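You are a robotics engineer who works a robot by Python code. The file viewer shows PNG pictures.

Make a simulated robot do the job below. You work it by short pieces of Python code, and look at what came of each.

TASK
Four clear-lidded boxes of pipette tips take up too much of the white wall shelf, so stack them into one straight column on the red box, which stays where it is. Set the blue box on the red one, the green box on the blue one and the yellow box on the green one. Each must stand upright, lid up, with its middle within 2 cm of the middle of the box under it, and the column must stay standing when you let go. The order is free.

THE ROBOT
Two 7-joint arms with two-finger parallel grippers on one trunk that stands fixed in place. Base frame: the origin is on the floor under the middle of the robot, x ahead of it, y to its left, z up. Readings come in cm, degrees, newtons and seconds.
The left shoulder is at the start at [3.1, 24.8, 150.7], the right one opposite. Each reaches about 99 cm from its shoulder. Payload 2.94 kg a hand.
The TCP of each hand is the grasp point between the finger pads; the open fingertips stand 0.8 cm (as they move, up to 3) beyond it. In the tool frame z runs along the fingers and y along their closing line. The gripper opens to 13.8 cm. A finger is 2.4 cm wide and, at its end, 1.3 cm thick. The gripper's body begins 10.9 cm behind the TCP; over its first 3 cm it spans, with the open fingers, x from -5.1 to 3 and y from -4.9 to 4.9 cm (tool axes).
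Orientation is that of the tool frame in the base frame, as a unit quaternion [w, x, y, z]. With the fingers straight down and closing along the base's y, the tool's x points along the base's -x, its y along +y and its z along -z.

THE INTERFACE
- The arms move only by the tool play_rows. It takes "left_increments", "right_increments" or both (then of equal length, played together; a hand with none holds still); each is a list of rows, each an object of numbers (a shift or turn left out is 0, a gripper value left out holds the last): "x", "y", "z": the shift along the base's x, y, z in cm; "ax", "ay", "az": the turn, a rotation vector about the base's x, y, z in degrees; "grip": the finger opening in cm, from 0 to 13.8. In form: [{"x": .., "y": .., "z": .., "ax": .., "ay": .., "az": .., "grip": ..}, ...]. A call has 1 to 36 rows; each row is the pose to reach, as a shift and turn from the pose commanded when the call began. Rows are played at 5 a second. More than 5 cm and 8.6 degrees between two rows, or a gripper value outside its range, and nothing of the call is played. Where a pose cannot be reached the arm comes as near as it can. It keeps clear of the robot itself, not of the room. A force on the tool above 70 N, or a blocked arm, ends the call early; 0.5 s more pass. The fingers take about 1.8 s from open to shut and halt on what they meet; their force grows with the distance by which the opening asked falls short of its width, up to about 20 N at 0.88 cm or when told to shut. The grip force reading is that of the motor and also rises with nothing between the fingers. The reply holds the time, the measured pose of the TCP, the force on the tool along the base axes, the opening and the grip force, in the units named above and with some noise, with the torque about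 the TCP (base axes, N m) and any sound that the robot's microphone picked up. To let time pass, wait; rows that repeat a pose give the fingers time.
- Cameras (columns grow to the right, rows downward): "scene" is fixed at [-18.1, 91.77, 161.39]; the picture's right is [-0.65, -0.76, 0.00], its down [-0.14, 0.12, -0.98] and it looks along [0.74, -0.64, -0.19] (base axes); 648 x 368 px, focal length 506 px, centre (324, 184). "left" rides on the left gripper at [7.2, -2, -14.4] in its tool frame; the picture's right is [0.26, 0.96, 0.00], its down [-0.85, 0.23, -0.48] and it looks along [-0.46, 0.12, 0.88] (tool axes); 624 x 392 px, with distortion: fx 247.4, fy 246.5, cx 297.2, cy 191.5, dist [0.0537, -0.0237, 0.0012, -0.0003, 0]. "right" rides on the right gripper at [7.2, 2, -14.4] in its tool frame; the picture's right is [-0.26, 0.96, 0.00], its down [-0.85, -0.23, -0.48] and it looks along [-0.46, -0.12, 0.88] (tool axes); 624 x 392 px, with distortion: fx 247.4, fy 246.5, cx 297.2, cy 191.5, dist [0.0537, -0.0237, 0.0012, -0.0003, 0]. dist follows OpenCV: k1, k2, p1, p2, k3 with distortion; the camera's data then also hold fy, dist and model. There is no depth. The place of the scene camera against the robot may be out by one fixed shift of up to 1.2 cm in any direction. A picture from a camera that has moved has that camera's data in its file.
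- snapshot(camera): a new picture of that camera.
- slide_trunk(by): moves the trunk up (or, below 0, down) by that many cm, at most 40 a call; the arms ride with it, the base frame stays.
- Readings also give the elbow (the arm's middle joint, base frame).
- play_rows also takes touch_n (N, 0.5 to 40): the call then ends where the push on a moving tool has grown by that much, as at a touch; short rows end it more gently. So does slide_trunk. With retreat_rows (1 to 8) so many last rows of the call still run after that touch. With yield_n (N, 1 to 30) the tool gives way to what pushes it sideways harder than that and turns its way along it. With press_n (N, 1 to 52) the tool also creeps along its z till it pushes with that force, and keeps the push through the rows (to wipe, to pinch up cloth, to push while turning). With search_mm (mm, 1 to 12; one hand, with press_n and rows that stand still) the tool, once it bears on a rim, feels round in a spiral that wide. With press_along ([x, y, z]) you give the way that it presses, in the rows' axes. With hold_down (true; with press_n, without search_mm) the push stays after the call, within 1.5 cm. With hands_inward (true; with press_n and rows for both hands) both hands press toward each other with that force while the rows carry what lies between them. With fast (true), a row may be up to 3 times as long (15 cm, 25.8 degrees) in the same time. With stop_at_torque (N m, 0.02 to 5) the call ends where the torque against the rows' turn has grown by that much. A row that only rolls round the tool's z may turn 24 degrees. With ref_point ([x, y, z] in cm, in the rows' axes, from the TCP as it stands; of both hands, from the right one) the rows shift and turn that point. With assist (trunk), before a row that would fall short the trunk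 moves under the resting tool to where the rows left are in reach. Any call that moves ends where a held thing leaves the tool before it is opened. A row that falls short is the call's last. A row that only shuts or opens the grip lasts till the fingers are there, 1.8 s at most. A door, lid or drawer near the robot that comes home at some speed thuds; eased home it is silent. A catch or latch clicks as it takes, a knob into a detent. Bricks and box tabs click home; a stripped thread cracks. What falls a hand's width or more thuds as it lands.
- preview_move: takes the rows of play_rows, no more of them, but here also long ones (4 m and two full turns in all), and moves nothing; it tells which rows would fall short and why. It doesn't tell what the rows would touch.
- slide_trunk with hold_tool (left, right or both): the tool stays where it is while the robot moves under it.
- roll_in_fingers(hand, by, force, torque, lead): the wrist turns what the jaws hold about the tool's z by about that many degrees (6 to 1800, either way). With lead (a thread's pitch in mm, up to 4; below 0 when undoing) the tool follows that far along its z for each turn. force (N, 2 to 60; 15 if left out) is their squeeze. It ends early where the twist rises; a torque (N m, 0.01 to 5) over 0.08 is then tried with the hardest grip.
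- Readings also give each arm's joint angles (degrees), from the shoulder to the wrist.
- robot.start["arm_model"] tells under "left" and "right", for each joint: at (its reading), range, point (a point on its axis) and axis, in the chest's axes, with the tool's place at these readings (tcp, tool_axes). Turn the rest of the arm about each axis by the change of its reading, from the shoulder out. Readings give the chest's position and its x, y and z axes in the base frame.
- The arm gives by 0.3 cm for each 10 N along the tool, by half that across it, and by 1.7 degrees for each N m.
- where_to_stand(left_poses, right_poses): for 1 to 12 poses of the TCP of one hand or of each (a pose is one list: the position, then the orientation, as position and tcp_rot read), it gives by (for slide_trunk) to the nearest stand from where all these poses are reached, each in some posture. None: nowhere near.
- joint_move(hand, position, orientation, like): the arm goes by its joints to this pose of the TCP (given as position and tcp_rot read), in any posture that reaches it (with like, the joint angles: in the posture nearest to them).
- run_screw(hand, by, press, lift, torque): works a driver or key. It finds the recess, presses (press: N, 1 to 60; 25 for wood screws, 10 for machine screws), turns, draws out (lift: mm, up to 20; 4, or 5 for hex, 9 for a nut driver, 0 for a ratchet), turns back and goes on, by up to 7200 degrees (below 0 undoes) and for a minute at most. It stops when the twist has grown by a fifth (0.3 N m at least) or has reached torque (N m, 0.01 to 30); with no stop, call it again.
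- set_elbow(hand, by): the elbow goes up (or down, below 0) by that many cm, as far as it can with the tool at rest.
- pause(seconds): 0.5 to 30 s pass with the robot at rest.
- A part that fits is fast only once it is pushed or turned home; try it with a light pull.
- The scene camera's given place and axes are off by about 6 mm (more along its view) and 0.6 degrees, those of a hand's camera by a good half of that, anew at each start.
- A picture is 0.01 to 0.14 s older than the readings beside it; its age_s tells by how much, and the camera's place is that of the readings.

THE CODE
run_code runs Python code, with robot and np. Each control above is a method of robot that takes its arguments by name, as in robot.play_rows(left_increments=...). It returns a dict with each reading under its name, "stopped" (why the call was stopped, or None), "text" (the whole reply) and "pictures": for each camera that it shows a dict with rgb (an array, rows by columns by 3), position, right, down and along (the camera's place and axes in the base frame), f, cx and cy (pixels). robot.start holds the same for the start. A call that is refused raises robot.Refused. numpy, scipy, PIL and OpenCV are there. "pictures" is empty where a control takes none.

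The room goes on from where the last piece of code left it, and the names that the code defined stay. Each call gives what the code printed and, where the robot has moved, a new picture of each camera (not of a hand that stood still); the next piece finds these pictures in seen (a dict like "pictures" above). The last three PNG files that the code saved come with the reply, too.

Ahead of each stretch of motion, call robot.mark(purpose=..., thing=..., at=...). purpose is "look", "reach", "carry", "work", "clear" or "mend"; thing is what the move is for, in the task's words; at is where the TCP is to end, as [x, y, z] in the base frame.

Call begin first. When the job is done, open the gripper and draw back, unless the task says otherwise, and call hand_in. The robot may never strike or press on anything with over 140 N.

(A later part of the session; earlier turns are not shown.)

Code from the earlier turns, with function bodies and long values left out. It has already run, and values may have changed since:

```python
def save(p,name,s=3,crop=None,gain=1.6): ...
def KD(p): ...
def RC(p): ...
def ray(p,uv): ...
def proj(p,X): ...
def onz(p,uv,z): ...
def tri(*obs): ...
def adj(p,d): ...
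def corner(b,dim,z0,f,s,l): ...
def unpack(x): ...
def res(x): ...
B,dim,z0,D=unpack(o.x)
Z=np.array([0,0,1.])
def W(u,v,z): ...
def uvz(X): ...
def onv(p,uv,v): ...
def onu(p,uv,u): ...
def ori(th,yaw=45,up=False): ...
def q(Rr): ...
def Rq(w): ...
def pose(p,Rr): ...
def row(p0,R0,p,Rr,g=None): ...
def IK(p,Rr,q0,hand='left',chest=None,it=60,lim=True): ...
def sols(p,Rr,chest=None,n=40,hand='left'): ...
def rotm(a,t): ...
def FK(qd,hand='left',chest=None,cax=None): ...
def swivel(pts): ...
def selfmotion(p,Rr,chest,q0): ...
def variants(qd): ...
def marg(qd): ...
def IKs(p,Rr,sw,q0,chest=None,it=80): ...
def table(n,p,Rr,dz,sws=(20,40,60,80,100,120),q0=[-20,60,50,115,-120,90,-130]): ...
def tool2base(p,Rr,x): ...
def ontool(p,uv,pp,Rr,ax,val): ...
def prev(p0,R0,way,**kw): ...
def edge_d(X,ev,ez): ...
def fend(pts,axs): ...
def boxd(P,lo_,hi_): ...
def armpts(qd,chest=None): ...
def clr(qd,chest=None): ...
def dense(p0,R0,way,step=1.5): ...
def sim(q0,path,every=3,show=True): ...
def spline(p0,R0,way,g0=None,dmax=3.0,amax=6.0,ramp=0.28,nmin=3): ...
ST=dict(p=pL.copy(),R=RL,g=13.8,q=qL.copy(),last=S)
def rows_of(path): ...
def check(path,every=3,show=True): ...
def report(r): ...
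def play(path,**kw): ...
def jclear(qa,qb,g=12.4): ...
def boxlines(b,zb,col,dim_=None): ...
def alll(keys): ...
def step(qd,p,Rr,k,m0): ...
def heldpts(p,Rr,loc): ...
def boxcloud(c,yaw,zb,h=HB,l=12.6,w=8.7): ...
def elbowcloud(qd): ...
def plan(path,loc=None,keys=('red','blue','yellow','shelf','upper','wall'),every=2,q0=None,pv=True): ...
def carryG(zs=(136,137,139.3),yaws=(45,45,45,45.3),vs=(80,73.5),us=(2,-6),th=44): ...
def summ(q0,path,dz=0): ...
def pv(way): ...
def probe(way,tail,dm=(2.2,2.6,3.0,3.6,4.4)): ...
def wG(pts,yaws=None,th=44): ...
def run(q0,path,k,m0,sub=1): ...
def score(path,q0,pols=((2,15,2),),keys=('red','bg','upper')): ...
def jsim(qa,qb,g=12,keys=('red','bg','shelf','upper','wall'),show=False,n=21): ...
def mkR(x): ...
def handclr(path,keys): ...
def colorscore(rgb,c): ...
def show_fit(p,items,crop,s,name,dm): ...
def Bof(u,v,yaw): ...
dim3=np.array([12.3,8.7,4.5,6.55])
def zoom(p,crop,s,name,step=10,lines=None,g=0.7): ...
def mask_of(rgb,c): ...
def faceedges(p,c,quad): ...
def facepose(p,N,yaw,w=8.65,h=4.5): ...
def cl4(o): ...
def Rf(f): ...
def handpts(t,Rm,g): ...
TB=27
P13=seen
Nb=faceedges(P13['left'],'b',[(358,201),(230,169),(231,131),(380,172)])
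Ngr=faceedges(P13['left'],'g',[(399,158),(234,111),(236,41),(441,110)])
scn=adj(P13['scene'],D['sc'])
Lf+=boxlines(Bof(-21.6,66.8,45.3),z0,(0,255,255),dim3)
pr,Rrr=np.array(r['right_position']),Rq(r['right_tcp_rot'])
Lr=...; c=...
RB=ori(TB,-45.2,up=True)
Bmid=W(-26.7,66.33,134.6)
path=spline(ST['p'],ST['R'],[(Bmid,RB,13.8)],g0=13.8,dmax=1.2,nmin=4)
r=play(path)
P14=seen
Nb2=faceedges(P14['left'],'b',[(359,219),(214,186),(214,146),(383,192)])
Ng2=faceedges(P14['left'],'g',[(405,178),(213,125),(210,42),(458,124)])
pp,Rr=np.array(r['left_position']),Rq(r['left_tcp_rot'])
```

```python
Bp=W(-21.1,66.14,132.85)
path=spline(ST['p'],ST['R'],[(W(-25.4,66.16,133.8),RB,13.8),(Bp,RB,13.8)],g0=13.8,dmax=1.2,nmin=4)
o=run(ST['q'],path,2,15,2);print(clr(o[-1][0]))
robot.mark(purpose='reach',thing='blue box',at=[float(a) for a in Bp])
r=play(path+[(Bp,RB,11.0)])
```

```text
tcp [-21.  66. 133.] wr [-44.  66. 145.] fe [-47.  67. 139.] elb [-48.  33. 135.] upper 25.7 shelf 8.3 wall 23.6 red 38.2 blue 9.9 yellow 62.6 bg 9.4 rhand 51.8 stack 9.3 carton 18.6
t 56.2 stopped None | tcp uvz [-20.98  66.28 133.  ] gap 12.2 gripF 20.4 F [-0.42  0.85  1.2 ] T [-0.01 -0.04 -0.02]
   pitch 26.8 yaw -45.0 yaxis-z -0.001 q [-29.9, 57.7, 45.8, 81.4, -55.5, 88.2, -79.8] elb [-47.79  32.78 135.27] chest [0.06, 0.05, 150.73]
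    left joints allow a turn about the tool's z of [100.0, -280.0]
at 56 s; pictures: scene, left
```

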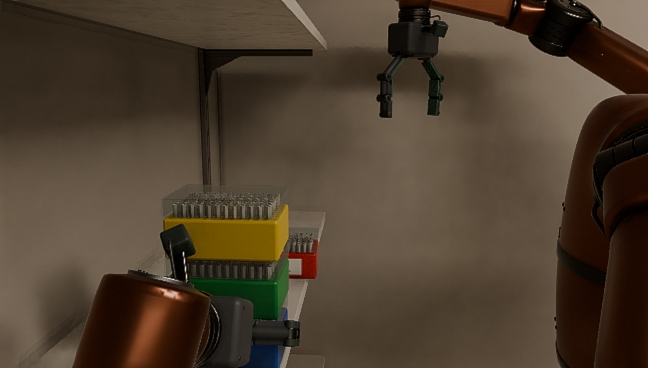

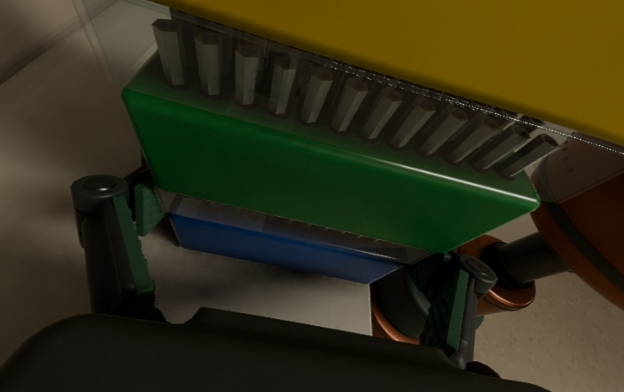

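```python
P15=seen
zoom(P15['left'],(60,40,560,330),3,'a.png',step=20,g=0.5)
zoom(P15['scene'],(140,175,330,368),5,'b.png',step=10,g=0.55)
RBr=ori(TB,-43.4,up=True);Bh=W(7.5,64.55,141.0)
locB=ST['R'].inv().apply(boxcloud(W(-21.15,66.14,0),45,129.9,h=19.8,l=12.5)-ST['p'])
pathB1=spline(ST['p'],ST['R'],[(W(-20.3,66.14,135.5),RB,None),(W(-12,65.6,140.3),ori(TB,-44.6,up=True),None),(W(-3,65,141.3),ori(TB,-43.9,up=True),None),(Bh,RBr,None)],g0=11.0,dmax=1.7,amax=3,ramp=0.3)
qe=plan(pathB1,locB,keys=('red','shelf','upper','wall','carton','rhand'),every=3)
pp_=np.array([ST['p']]+[w[0] for w in pathB1]);print('max acc cm/s2',np.linalg.norm(np.diff(pp_,2,axis=0),axis=1).max()*25)
```

```text
rows 28
[-21.1  66.1 133.1] [-30.  58.  46.  81. -55.  89. -80.] e0.0 sw58 elb [-48.  33. 135.] arm 3.9(shelf) elb 21.3(shelf) hand 1.6(shelf) box 0.7(shelf)
[-20.7  66.1 134.5] [-30.  59.  47.  82. -55.  88. -78.] e0.0 sw58 elb [-48.  33. 136.] arm 5.2(shelf) elb 21.0(shelf) hand 3.1(shelf) box 2.1(shelf)
[-18.7  66.1 137.3] [-30.  61.  48.  85. -54.  87. -73.] e0.0 sw57 elb [-48.  34. 137.] arm 7.4(shelf) elb 20.1(shelf) hand 5.9(shelf) box 4.9(shelf)
[-14.6  65.8 139.5] [-28.  63.  46.  90. -54.  82. -67.] e0.0 sw57 elb [-48.  35. 137.] arm 9.0(shelf) elb 19.0(shelf) hand 8.1(shelf) box 7.2(shelf)
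[-10.1  65.5 140.6] [-25.  64.  43.  95. -55.  77. -62.] e0.0 sw58 elb [-47.  37. 138.] arm 9.7(shelf) elb 17.7(shelf) hand 9.2(shelf) box 8.3(shelf)
[ -5.5  65.1 141.2] [-22.  66.  39.  98. -57.  71. -57.] e0.0 sw60 elb [-46.  39. 138.] arm 10.0(shelf) elb 16.3(shelf) hand 7.6(red) box 4.3(red)
[ -0.8  64.9 141.3] [-18.  69.  33. 101. -59.  66. -53.] e0.0 sw62 elb [-45.  41. 139.] arm 10.2(shelf) elb 14.6(shelf) hand 4.0(red) box 2.3(red)
[  3.7  64.7 141.2] [-13.  71.  26. 103. -61.  60. -49.] e0.0 sw64 elb [-43.  43. 140.] arm 10.2(shelf) elb 12.9(shelf) hand 3.2(red) box 2.3(red)
[  6.5  64.6 141.1] [ -9.  73.  21. 103. -62.  57. -47.] e0.0 sw66 elb [-42.  44. 140.] arm 10.2(shelf) elb 11.8(shelf) hand 3.1(red) box 2.1(red)
[  7.5  64.5 141. ] [ -7.  73.  19. 103. -63.  56. -46.] e0.0 sw66 elb [-42.  45. 140.] arm 10.1(shelf) elb 11.5(shelf) hand 3.0(red) box 2.1(red)
 policy 1 min arm 3.9(shelf) elb 11.5(shelf) hand 1.6(shelf) box 0.7(shelf) end [ -7.  73.  19. 103. -63.  56. -46.] maxerr 0.0
 policy 0 min arm 3.9(shelf) elb 11.5(shelf) hand 1.6(shelf) box 0.7(shelf) end [ -7.  73.  19. 103. -63.  56. -46.] maxerr 0.0
every row is in reach
max acc cm/s2 8.639097408068311
at 56 s; pictures: scene, a.png, b.png
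```

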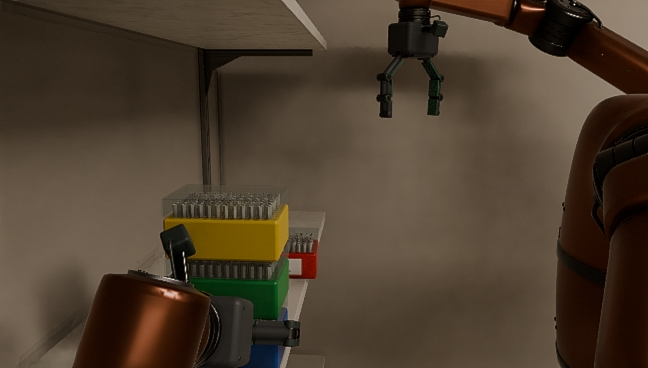

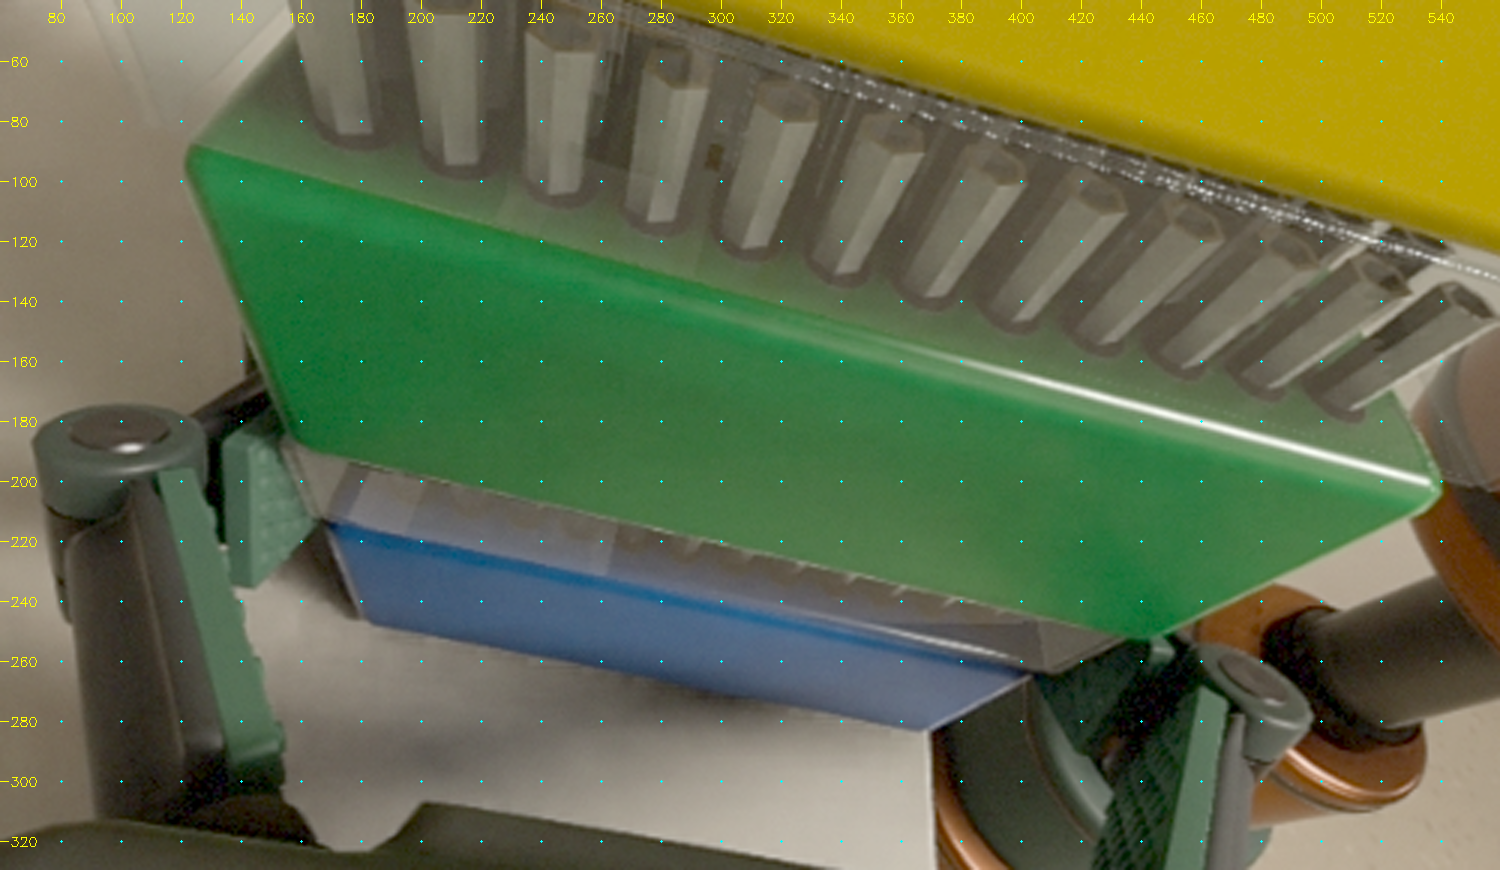

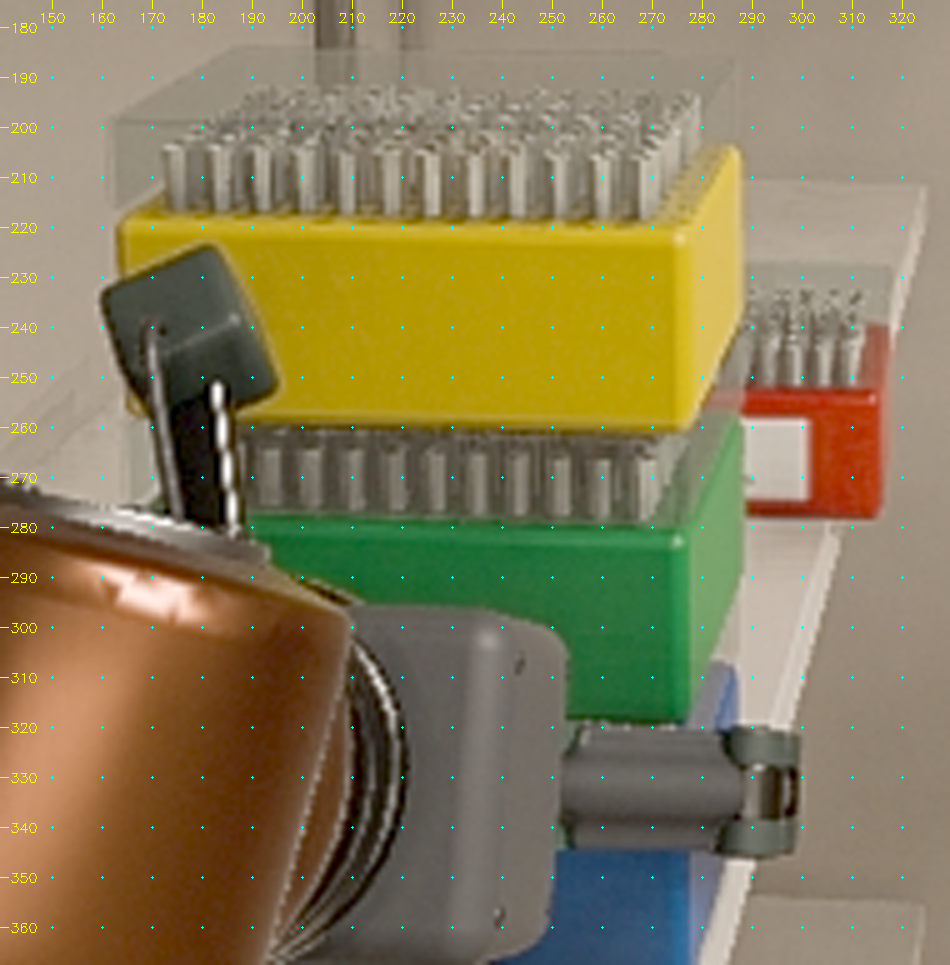

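```python
robot.mark(purpose='carry',thing='blue box',at=[float(a) for a in W(7.5,64.55,139.3)])
r=play(spline(ST['p'],ST['R'],[(W(-20.4,66.14,135.8),RB,None)],g0=11.0,dmax=1.1,nmin=4))
```

```text
t 57.4 stopped None | tcp uvz [-20.46  66.24 135.71] gap 12.2 gripF 20.1 F [-0.   -0.14 -3.2 ] T [-0.01  0.04 -0.03]
   pitch 27.1 yaw -45.1 yaxis-z -0.000 q [-30.2, 59.6, 47.6, 83.0, -54.4, 88.1, -76.4] elb [-47.96  33.45 136.29] chest [0.07, 0.1, 150.72]
    left joints allow a turn about the tool's z of [100.0, -270.0]
at 57 s; pictures: scene, left
```

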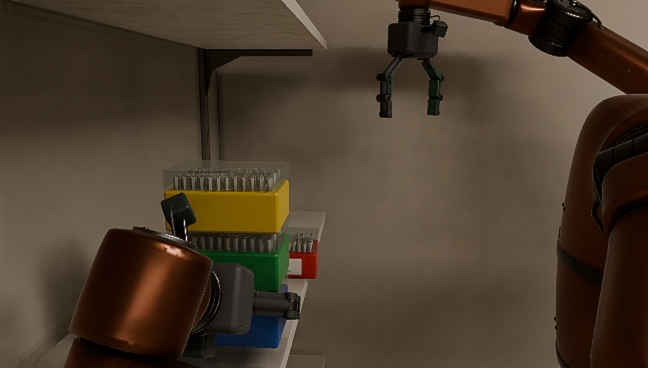

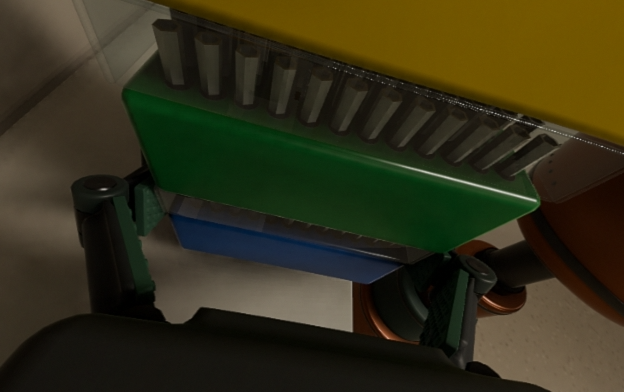

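```python
pathB1=spline(ST['p'],ST['R'],[(W(-13,65.7,140.0),ori(TB,-44.7,up=True),None),(W(-3,65,141.3),ori(TB,-43.9,up=True),None),(Bh,RBr,None)],g0=11.0,dmax=1.8,amax=3,ramp=0.3)
print(len(pathB1),pv(pathB1))
robot.mark(purpose='carry',thing='blue box',at=[float(a) for a in W(7.5,64.55,139.3)])
r=play(pathB1)
P16=dict(r['pictures']) if r['pictures'] else {}
P16['right']=robot.snapshot(camera='right')['pictures']['right']
save(P16['right'],'a.png',s=3,crop=(380,0,624,220))
```

```text
24 every row is in reach
t 62.5 stopped None | tcp uvz [  7.54  64.63 141.01] gap 12.2 gripF 19.4 F [-0.42  0.14 -2.9 ] T [ 0.01 -0.01  0.02]
   pitch 27.0 yaw -43.1 yaxis-z -0.002 q [-7.5, 72.6, 19.0, 103.7, -63.2, 55.4, -45.9] elb [-41.87  44.7  140.33] chest [0.1, 0.16, 150.77]
    left joints allow a turn about the tool's z of [130.0, -260.0]
at 62 s; pictures: scene, left, a.png
```

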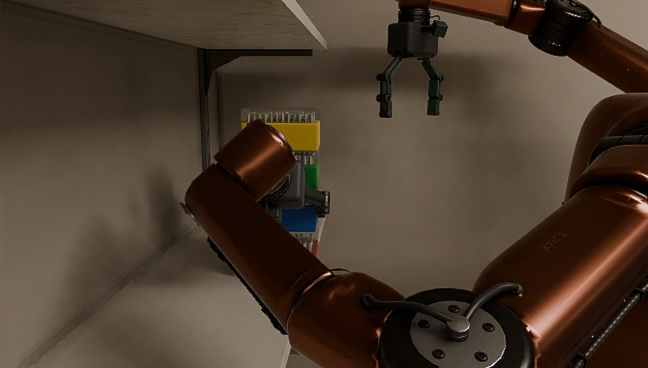

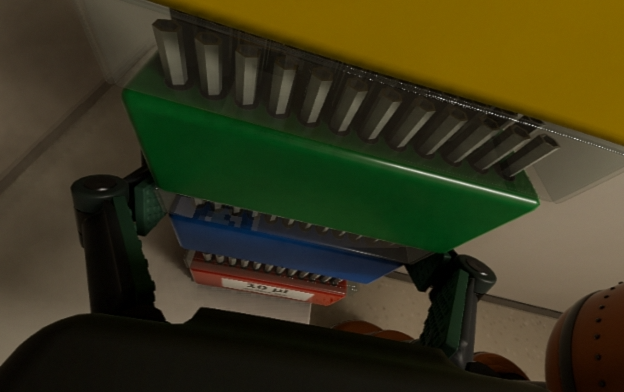

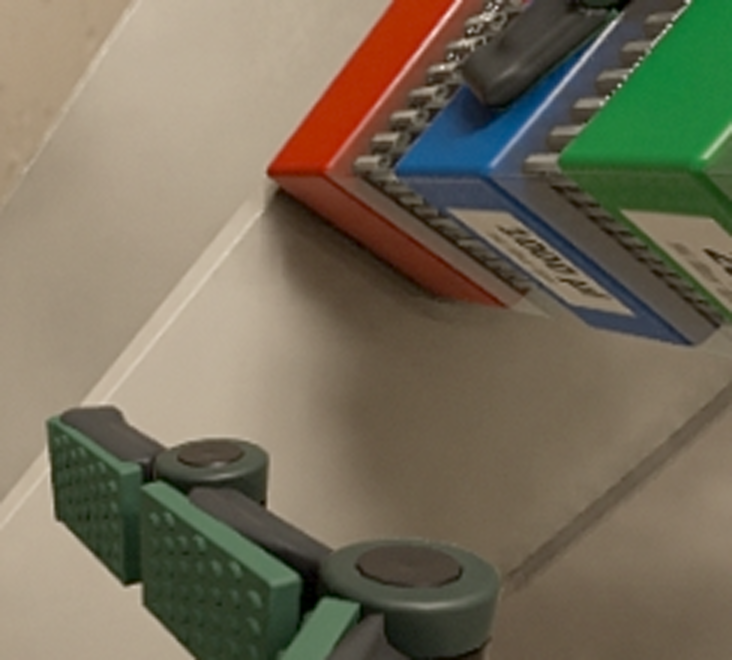

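```python
P16.update(seen)
Rc=adj(P16['right'],D['R']);scn=adj(P16['scene'],D['sc'])
Ls=boxlines(B['r'],z0,(0,255,255),dim)+boxlines(B['r'],z0+8.1,(255,255,0),dim)
zoom(Rc,(460,0,624,130),9,'a.png',lines=Ls,g=0.7)
zoom(scn,(235,100,345,265),7,'b.png',lines=Ls,g=0.55)
zoom(P16['left'],(150,190,430,330),6,'c.png',g=0.55)
```

```text
at 62 s; pictures: a.png, b.png, c.png
```

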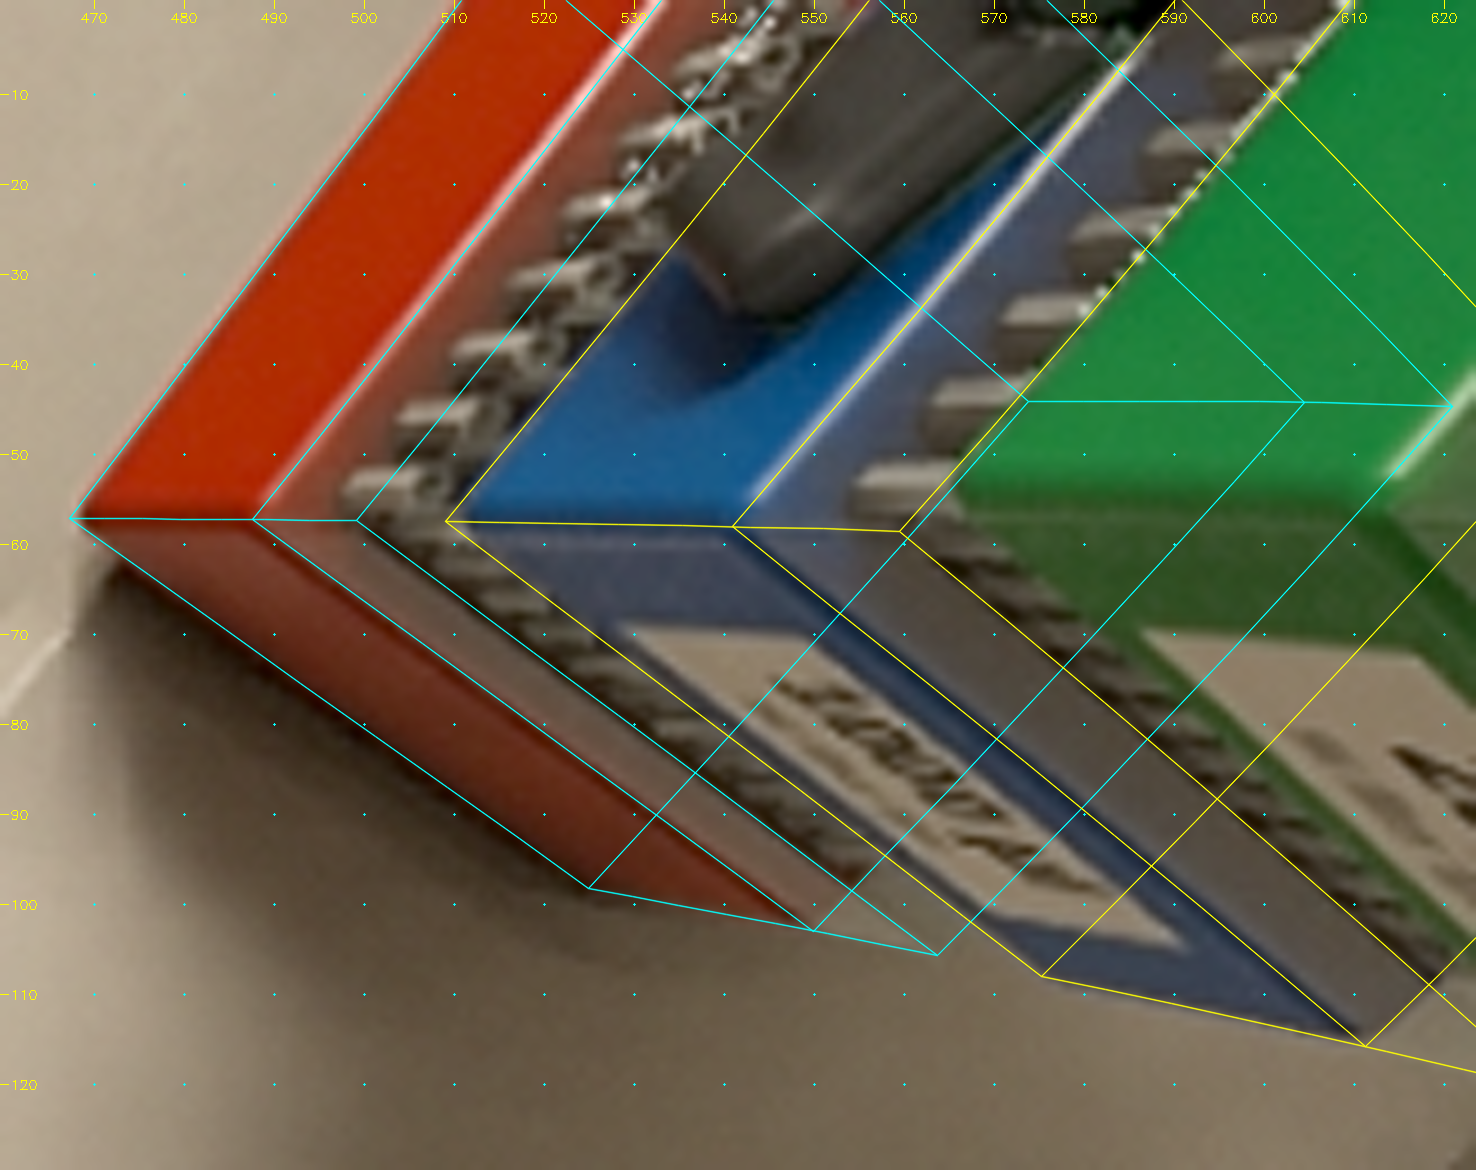

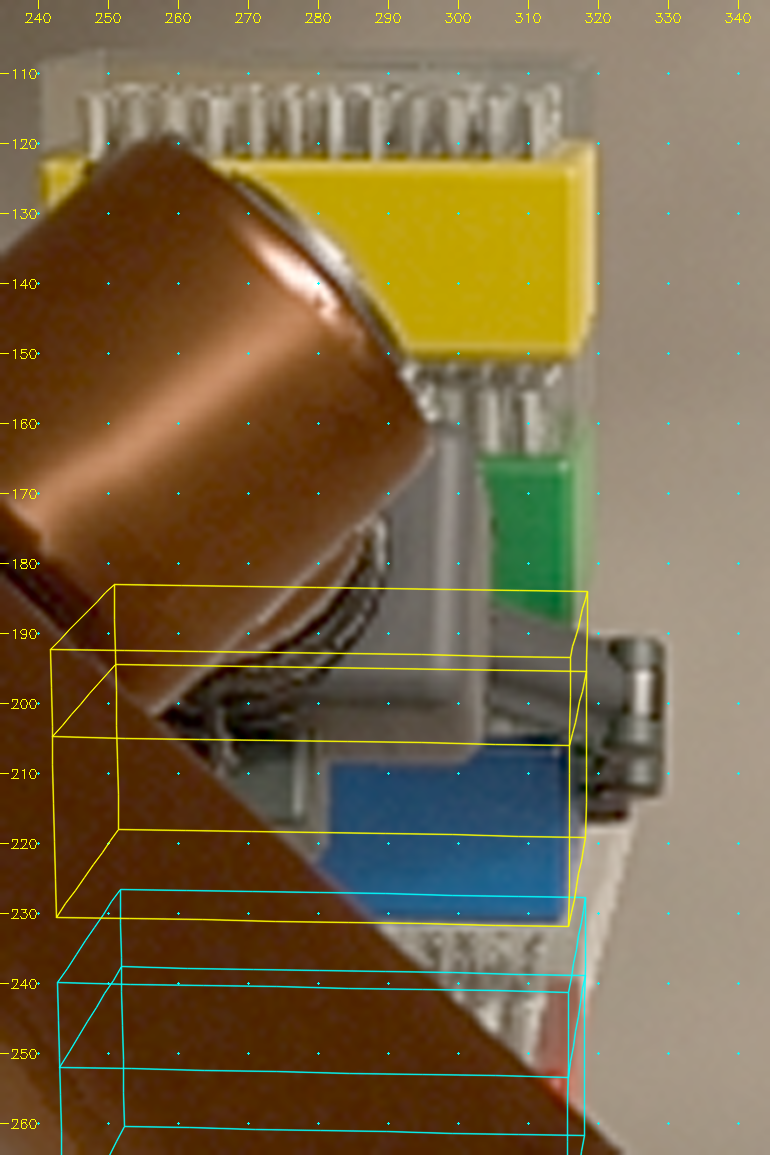

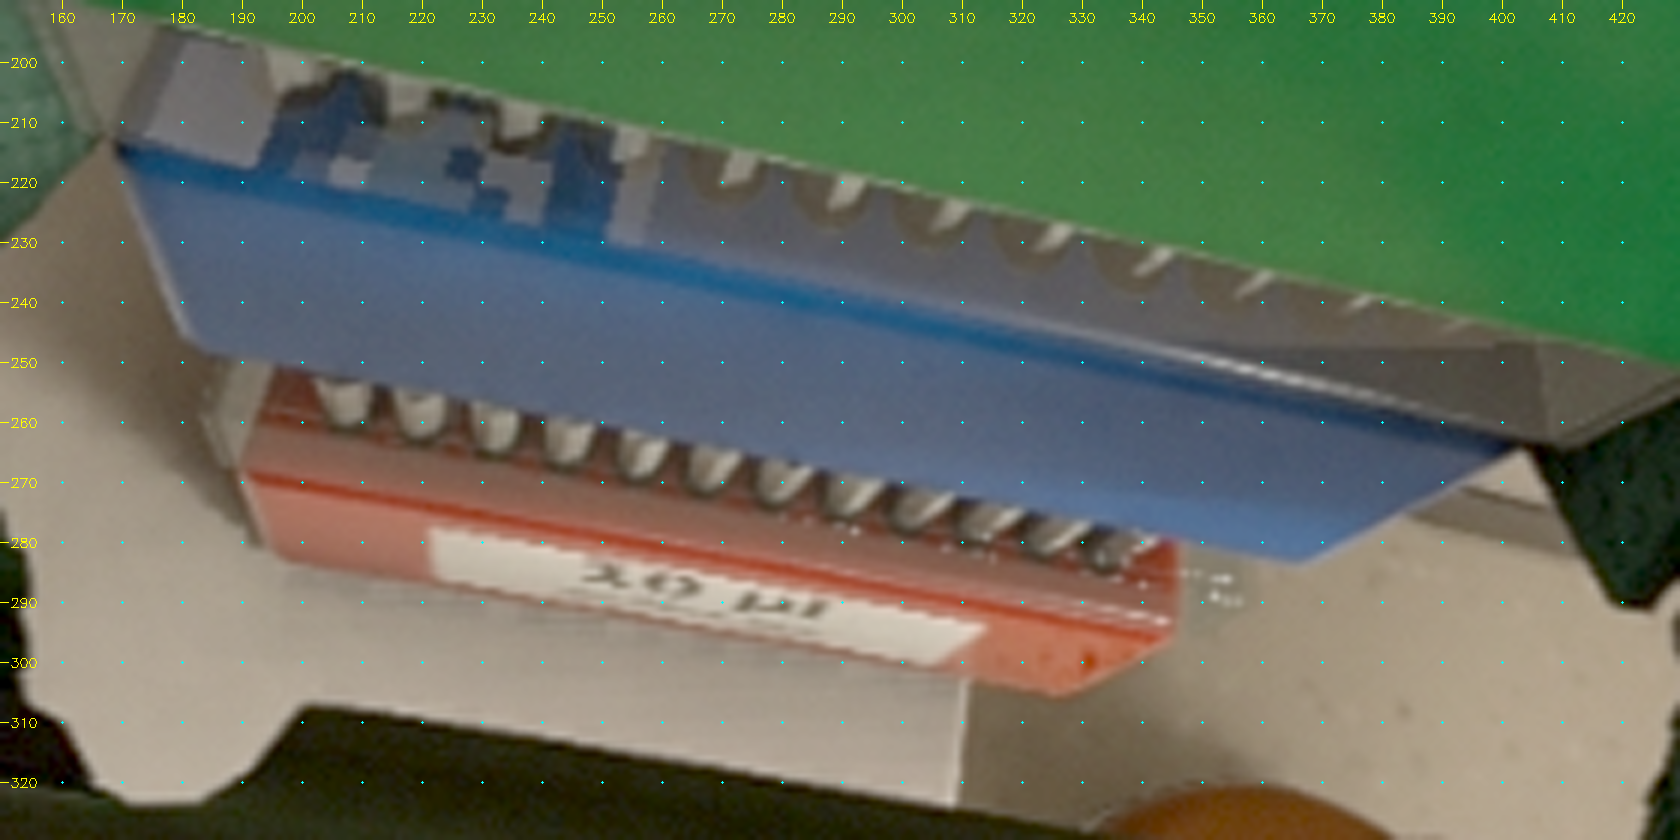

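```python
zs=[140.7,140.35,140.0,139.75,139.6,139.45,139.3,139.15,139.0,138.85]
path=[(W(7.5,64.5,z),RBr,11.0) for z in zs]
robot.mark(purpose='carry',thing='blue box',at=[float(a) for a in W(7.5,64.5,139.35)])
r=play(path,touch_n=4)
P17=dict(right=robot.snapshot(camera='right')['pictures']['right'])
zoom(adj(P17['right'],D['R']),(460,0,624,130),7,'a.png',lines=boxlines(B['r'],z0,(0,255,255),dim)+boxlines(B['r'],z0+6.58,(255,255,0),dim),g=0.7)
```

```text
t 64.7 stopped stopped in row 9 (left hand): the force on the tool changed by as much as was asked; the commanded pose now lies on the row's line, as far along as the tool got | tcp uvz [  7.51  64.53 139.52] gap 12.2 gripF 20.0 F [ 0.49  1.34 -1.1 ] T [ 0.   -0.03  0.02]
   pitch 26.9 yaw -43.2 yaxis-z -0.003 q [-7.9, 71.3, 18.2, 103.8, -63.9, 54.8, -46.9] elb [-41.98  44.13 139.55] chest [0.08, 0.15, 150.77]
    left joints allow a turn about the tool's z of [130.0, -270.0]
    stopped in row 9 (left hand) the force on the tool changed by as much as was asked; the commanded pose now lies on the row's line, as far along as the tool got
at 65 s; pictures: scene, left, a.png
```

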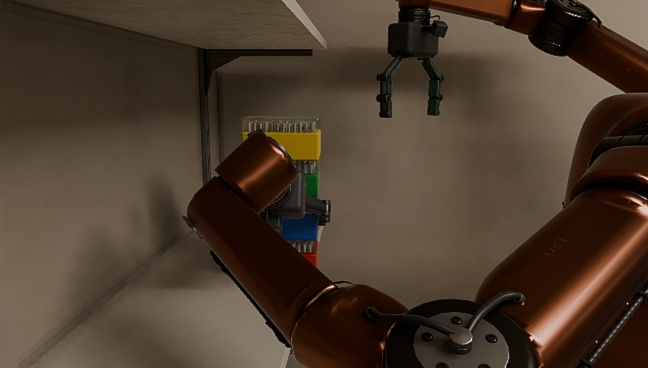

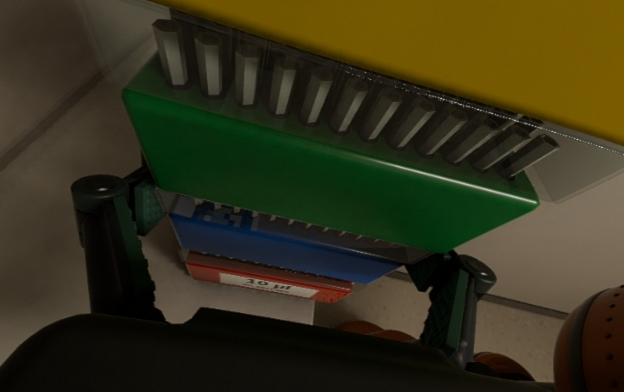

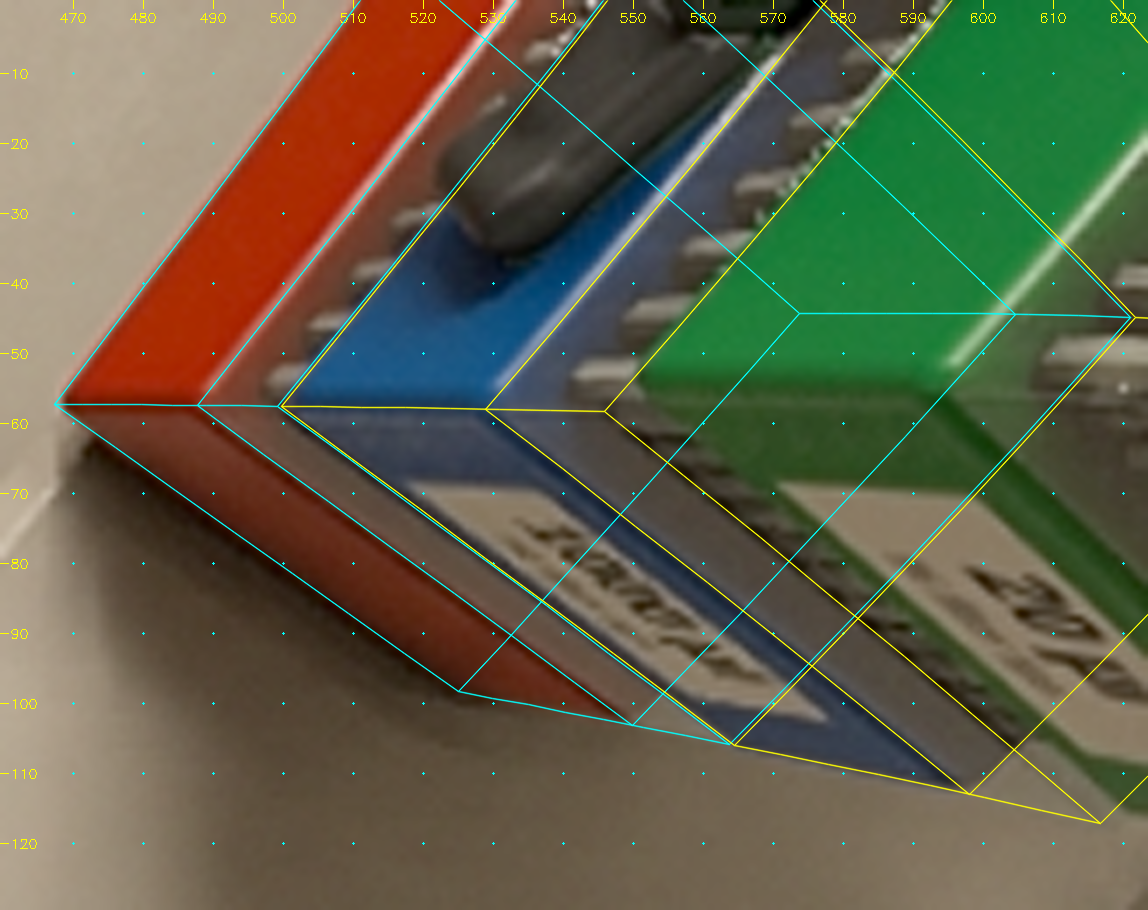

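```python
p0_,R0_=ST['p'].copy(),ST['R']
hd=R0_.as_matrix()[:,2].copy();hd[2]=0;hd/=np.linalg.norm(hd)
pe=p0_-hd*20
pathC=spline(p0_,R0_,[(p0_-hd*8,R0_,13.8),(pe-Z*1.0,R0_,13.8)],g0=13.8,dmax=2.4,ramp=0.35)
qe=plan(pathC,None,keys=('shelf','upper','wall','carton'),every=4)
robot.mark(purpose='clear',thing='blue box',at=[float(a) for a in pathC[-1][0]])
r=play([(p0_,R0_,13.8)]+pathC)
P18=dict(right=robot.snapshot(camera='right')['pictures']['right'],scene=robot.snapshot(camera='scene')['pictures']['scene'])
Ls=[]
for i in range(4): Ls+=boxlines(B['r'],z0+6.58*i,(0,255,255),dim)
zoom(adj(P18['scene'],D['sc']),(225,100,345,295),6,'a.png',lines=Ls,g=0.6)
zoom(adj(P18['right'],D['R']),(460,0,624,130),7,'b.png',lines=Ls,g=0.7)
```

```text
rows 13
[  7.2  64.5 139.5] [ -8.  71.  19. 104. -64.  55. -47.] e0.0 sw66 elb [-42.  44. 139.] arm 9.0(shelf) elb 11.7(shelf) hand 8.6(shelf)
[  0.8  64.3 139.5] [-18.  68.  30. 103. -60.  62. -53.] e0.0 sw63 elb [-45.  40. 138.] arm 9.1(shelf) elb 14.7(shelf) hand 8.6(shelf)
[ -8.1  64.  139.1] [-27.  63.  42. 100. -57.  72. -60.] e0.0 sw60 elb [-47.  36. 137.] arm 9.0(shelf) elb 18.8(shelf) hand 8.2(shelf)
[-12.5  63.9 138.5] [-30.  61.  46.  97. -56.  77. -65.] e0.0 sw59 elb [-48.  34. 137.] arm 8.8(shelf) elb 20.6(shelf) hand 7.6(shelf)
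 policy 1 min arm 8.8(shelf) elb 11.7(shelf) hand 7.6(shelf) end [-30.  61.  46.  97. -56.  77. -65.] maxerr 0.0
 policy 0 min arm 8.8(shelf) elb 11.7(shelf) hand 7.6(shelf) end [-30.  61.  46.  97. -56.  77. -65.] maxerr 0.0
every row is in reach
t 68.1 stopped None | tcp uvz [-12.46  63.8  138.4 ] gap 13.8 gripF 0.1 F [0.49 0.64 0.4 ] T [ 0.04  0.01 -0.01]
   pitch 26.9 yaw -43.2 yaxis-z -0.003 q [-30.3, 60.0, 45.9, 97.2, -56.0, 76.8, -64.7] elb [-47.96  33.43 136.64] chest [0.16, 0.08, 150.92]
    left joints allow a turn about the tool's z of [120.0, -260.0]
at 68 s; pictures: scene, left, a.png, b.png
```

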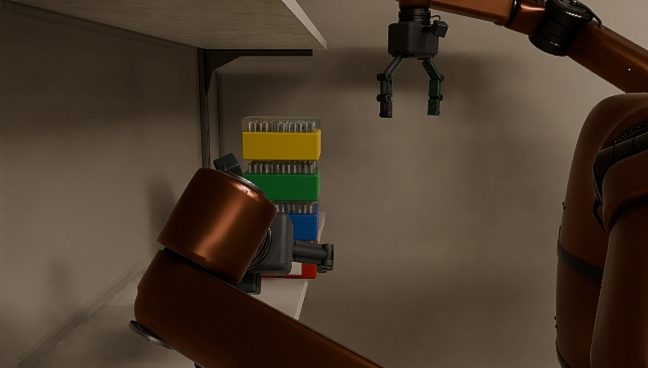

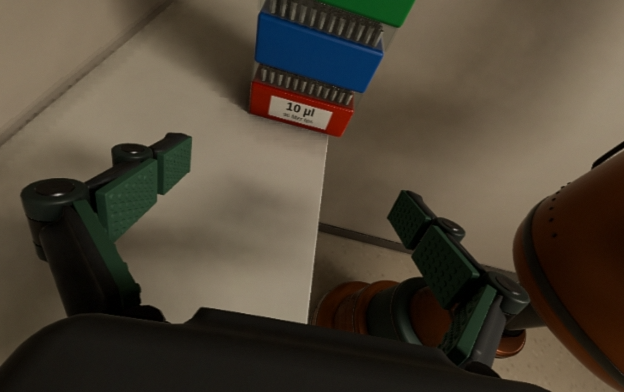

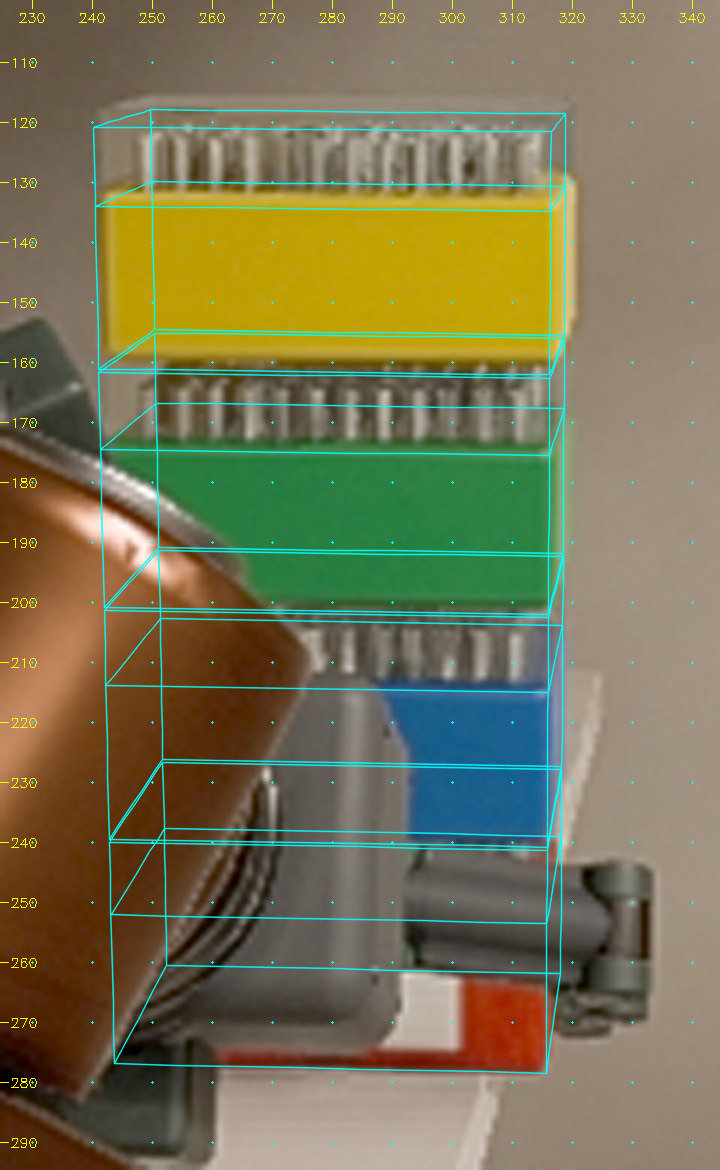

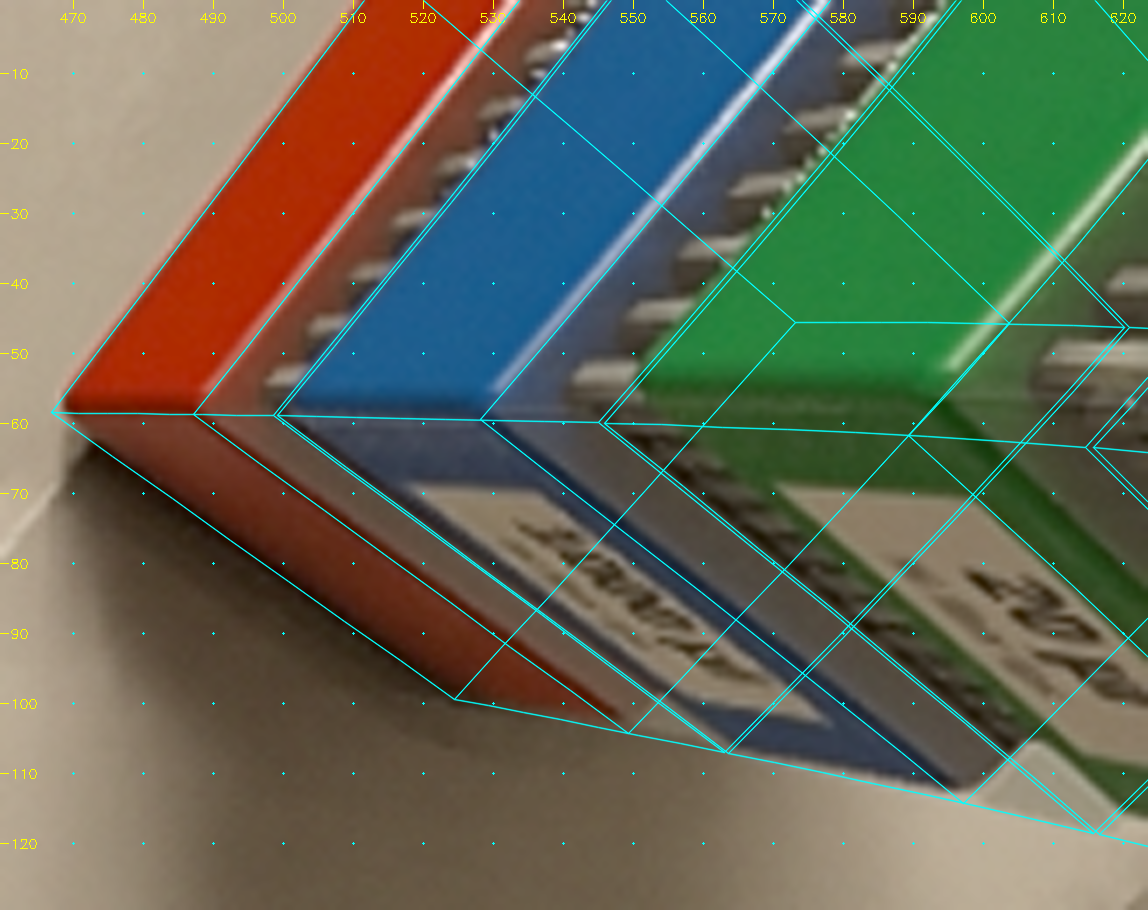

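Request:
hand_in()

```text
Handed in.
```

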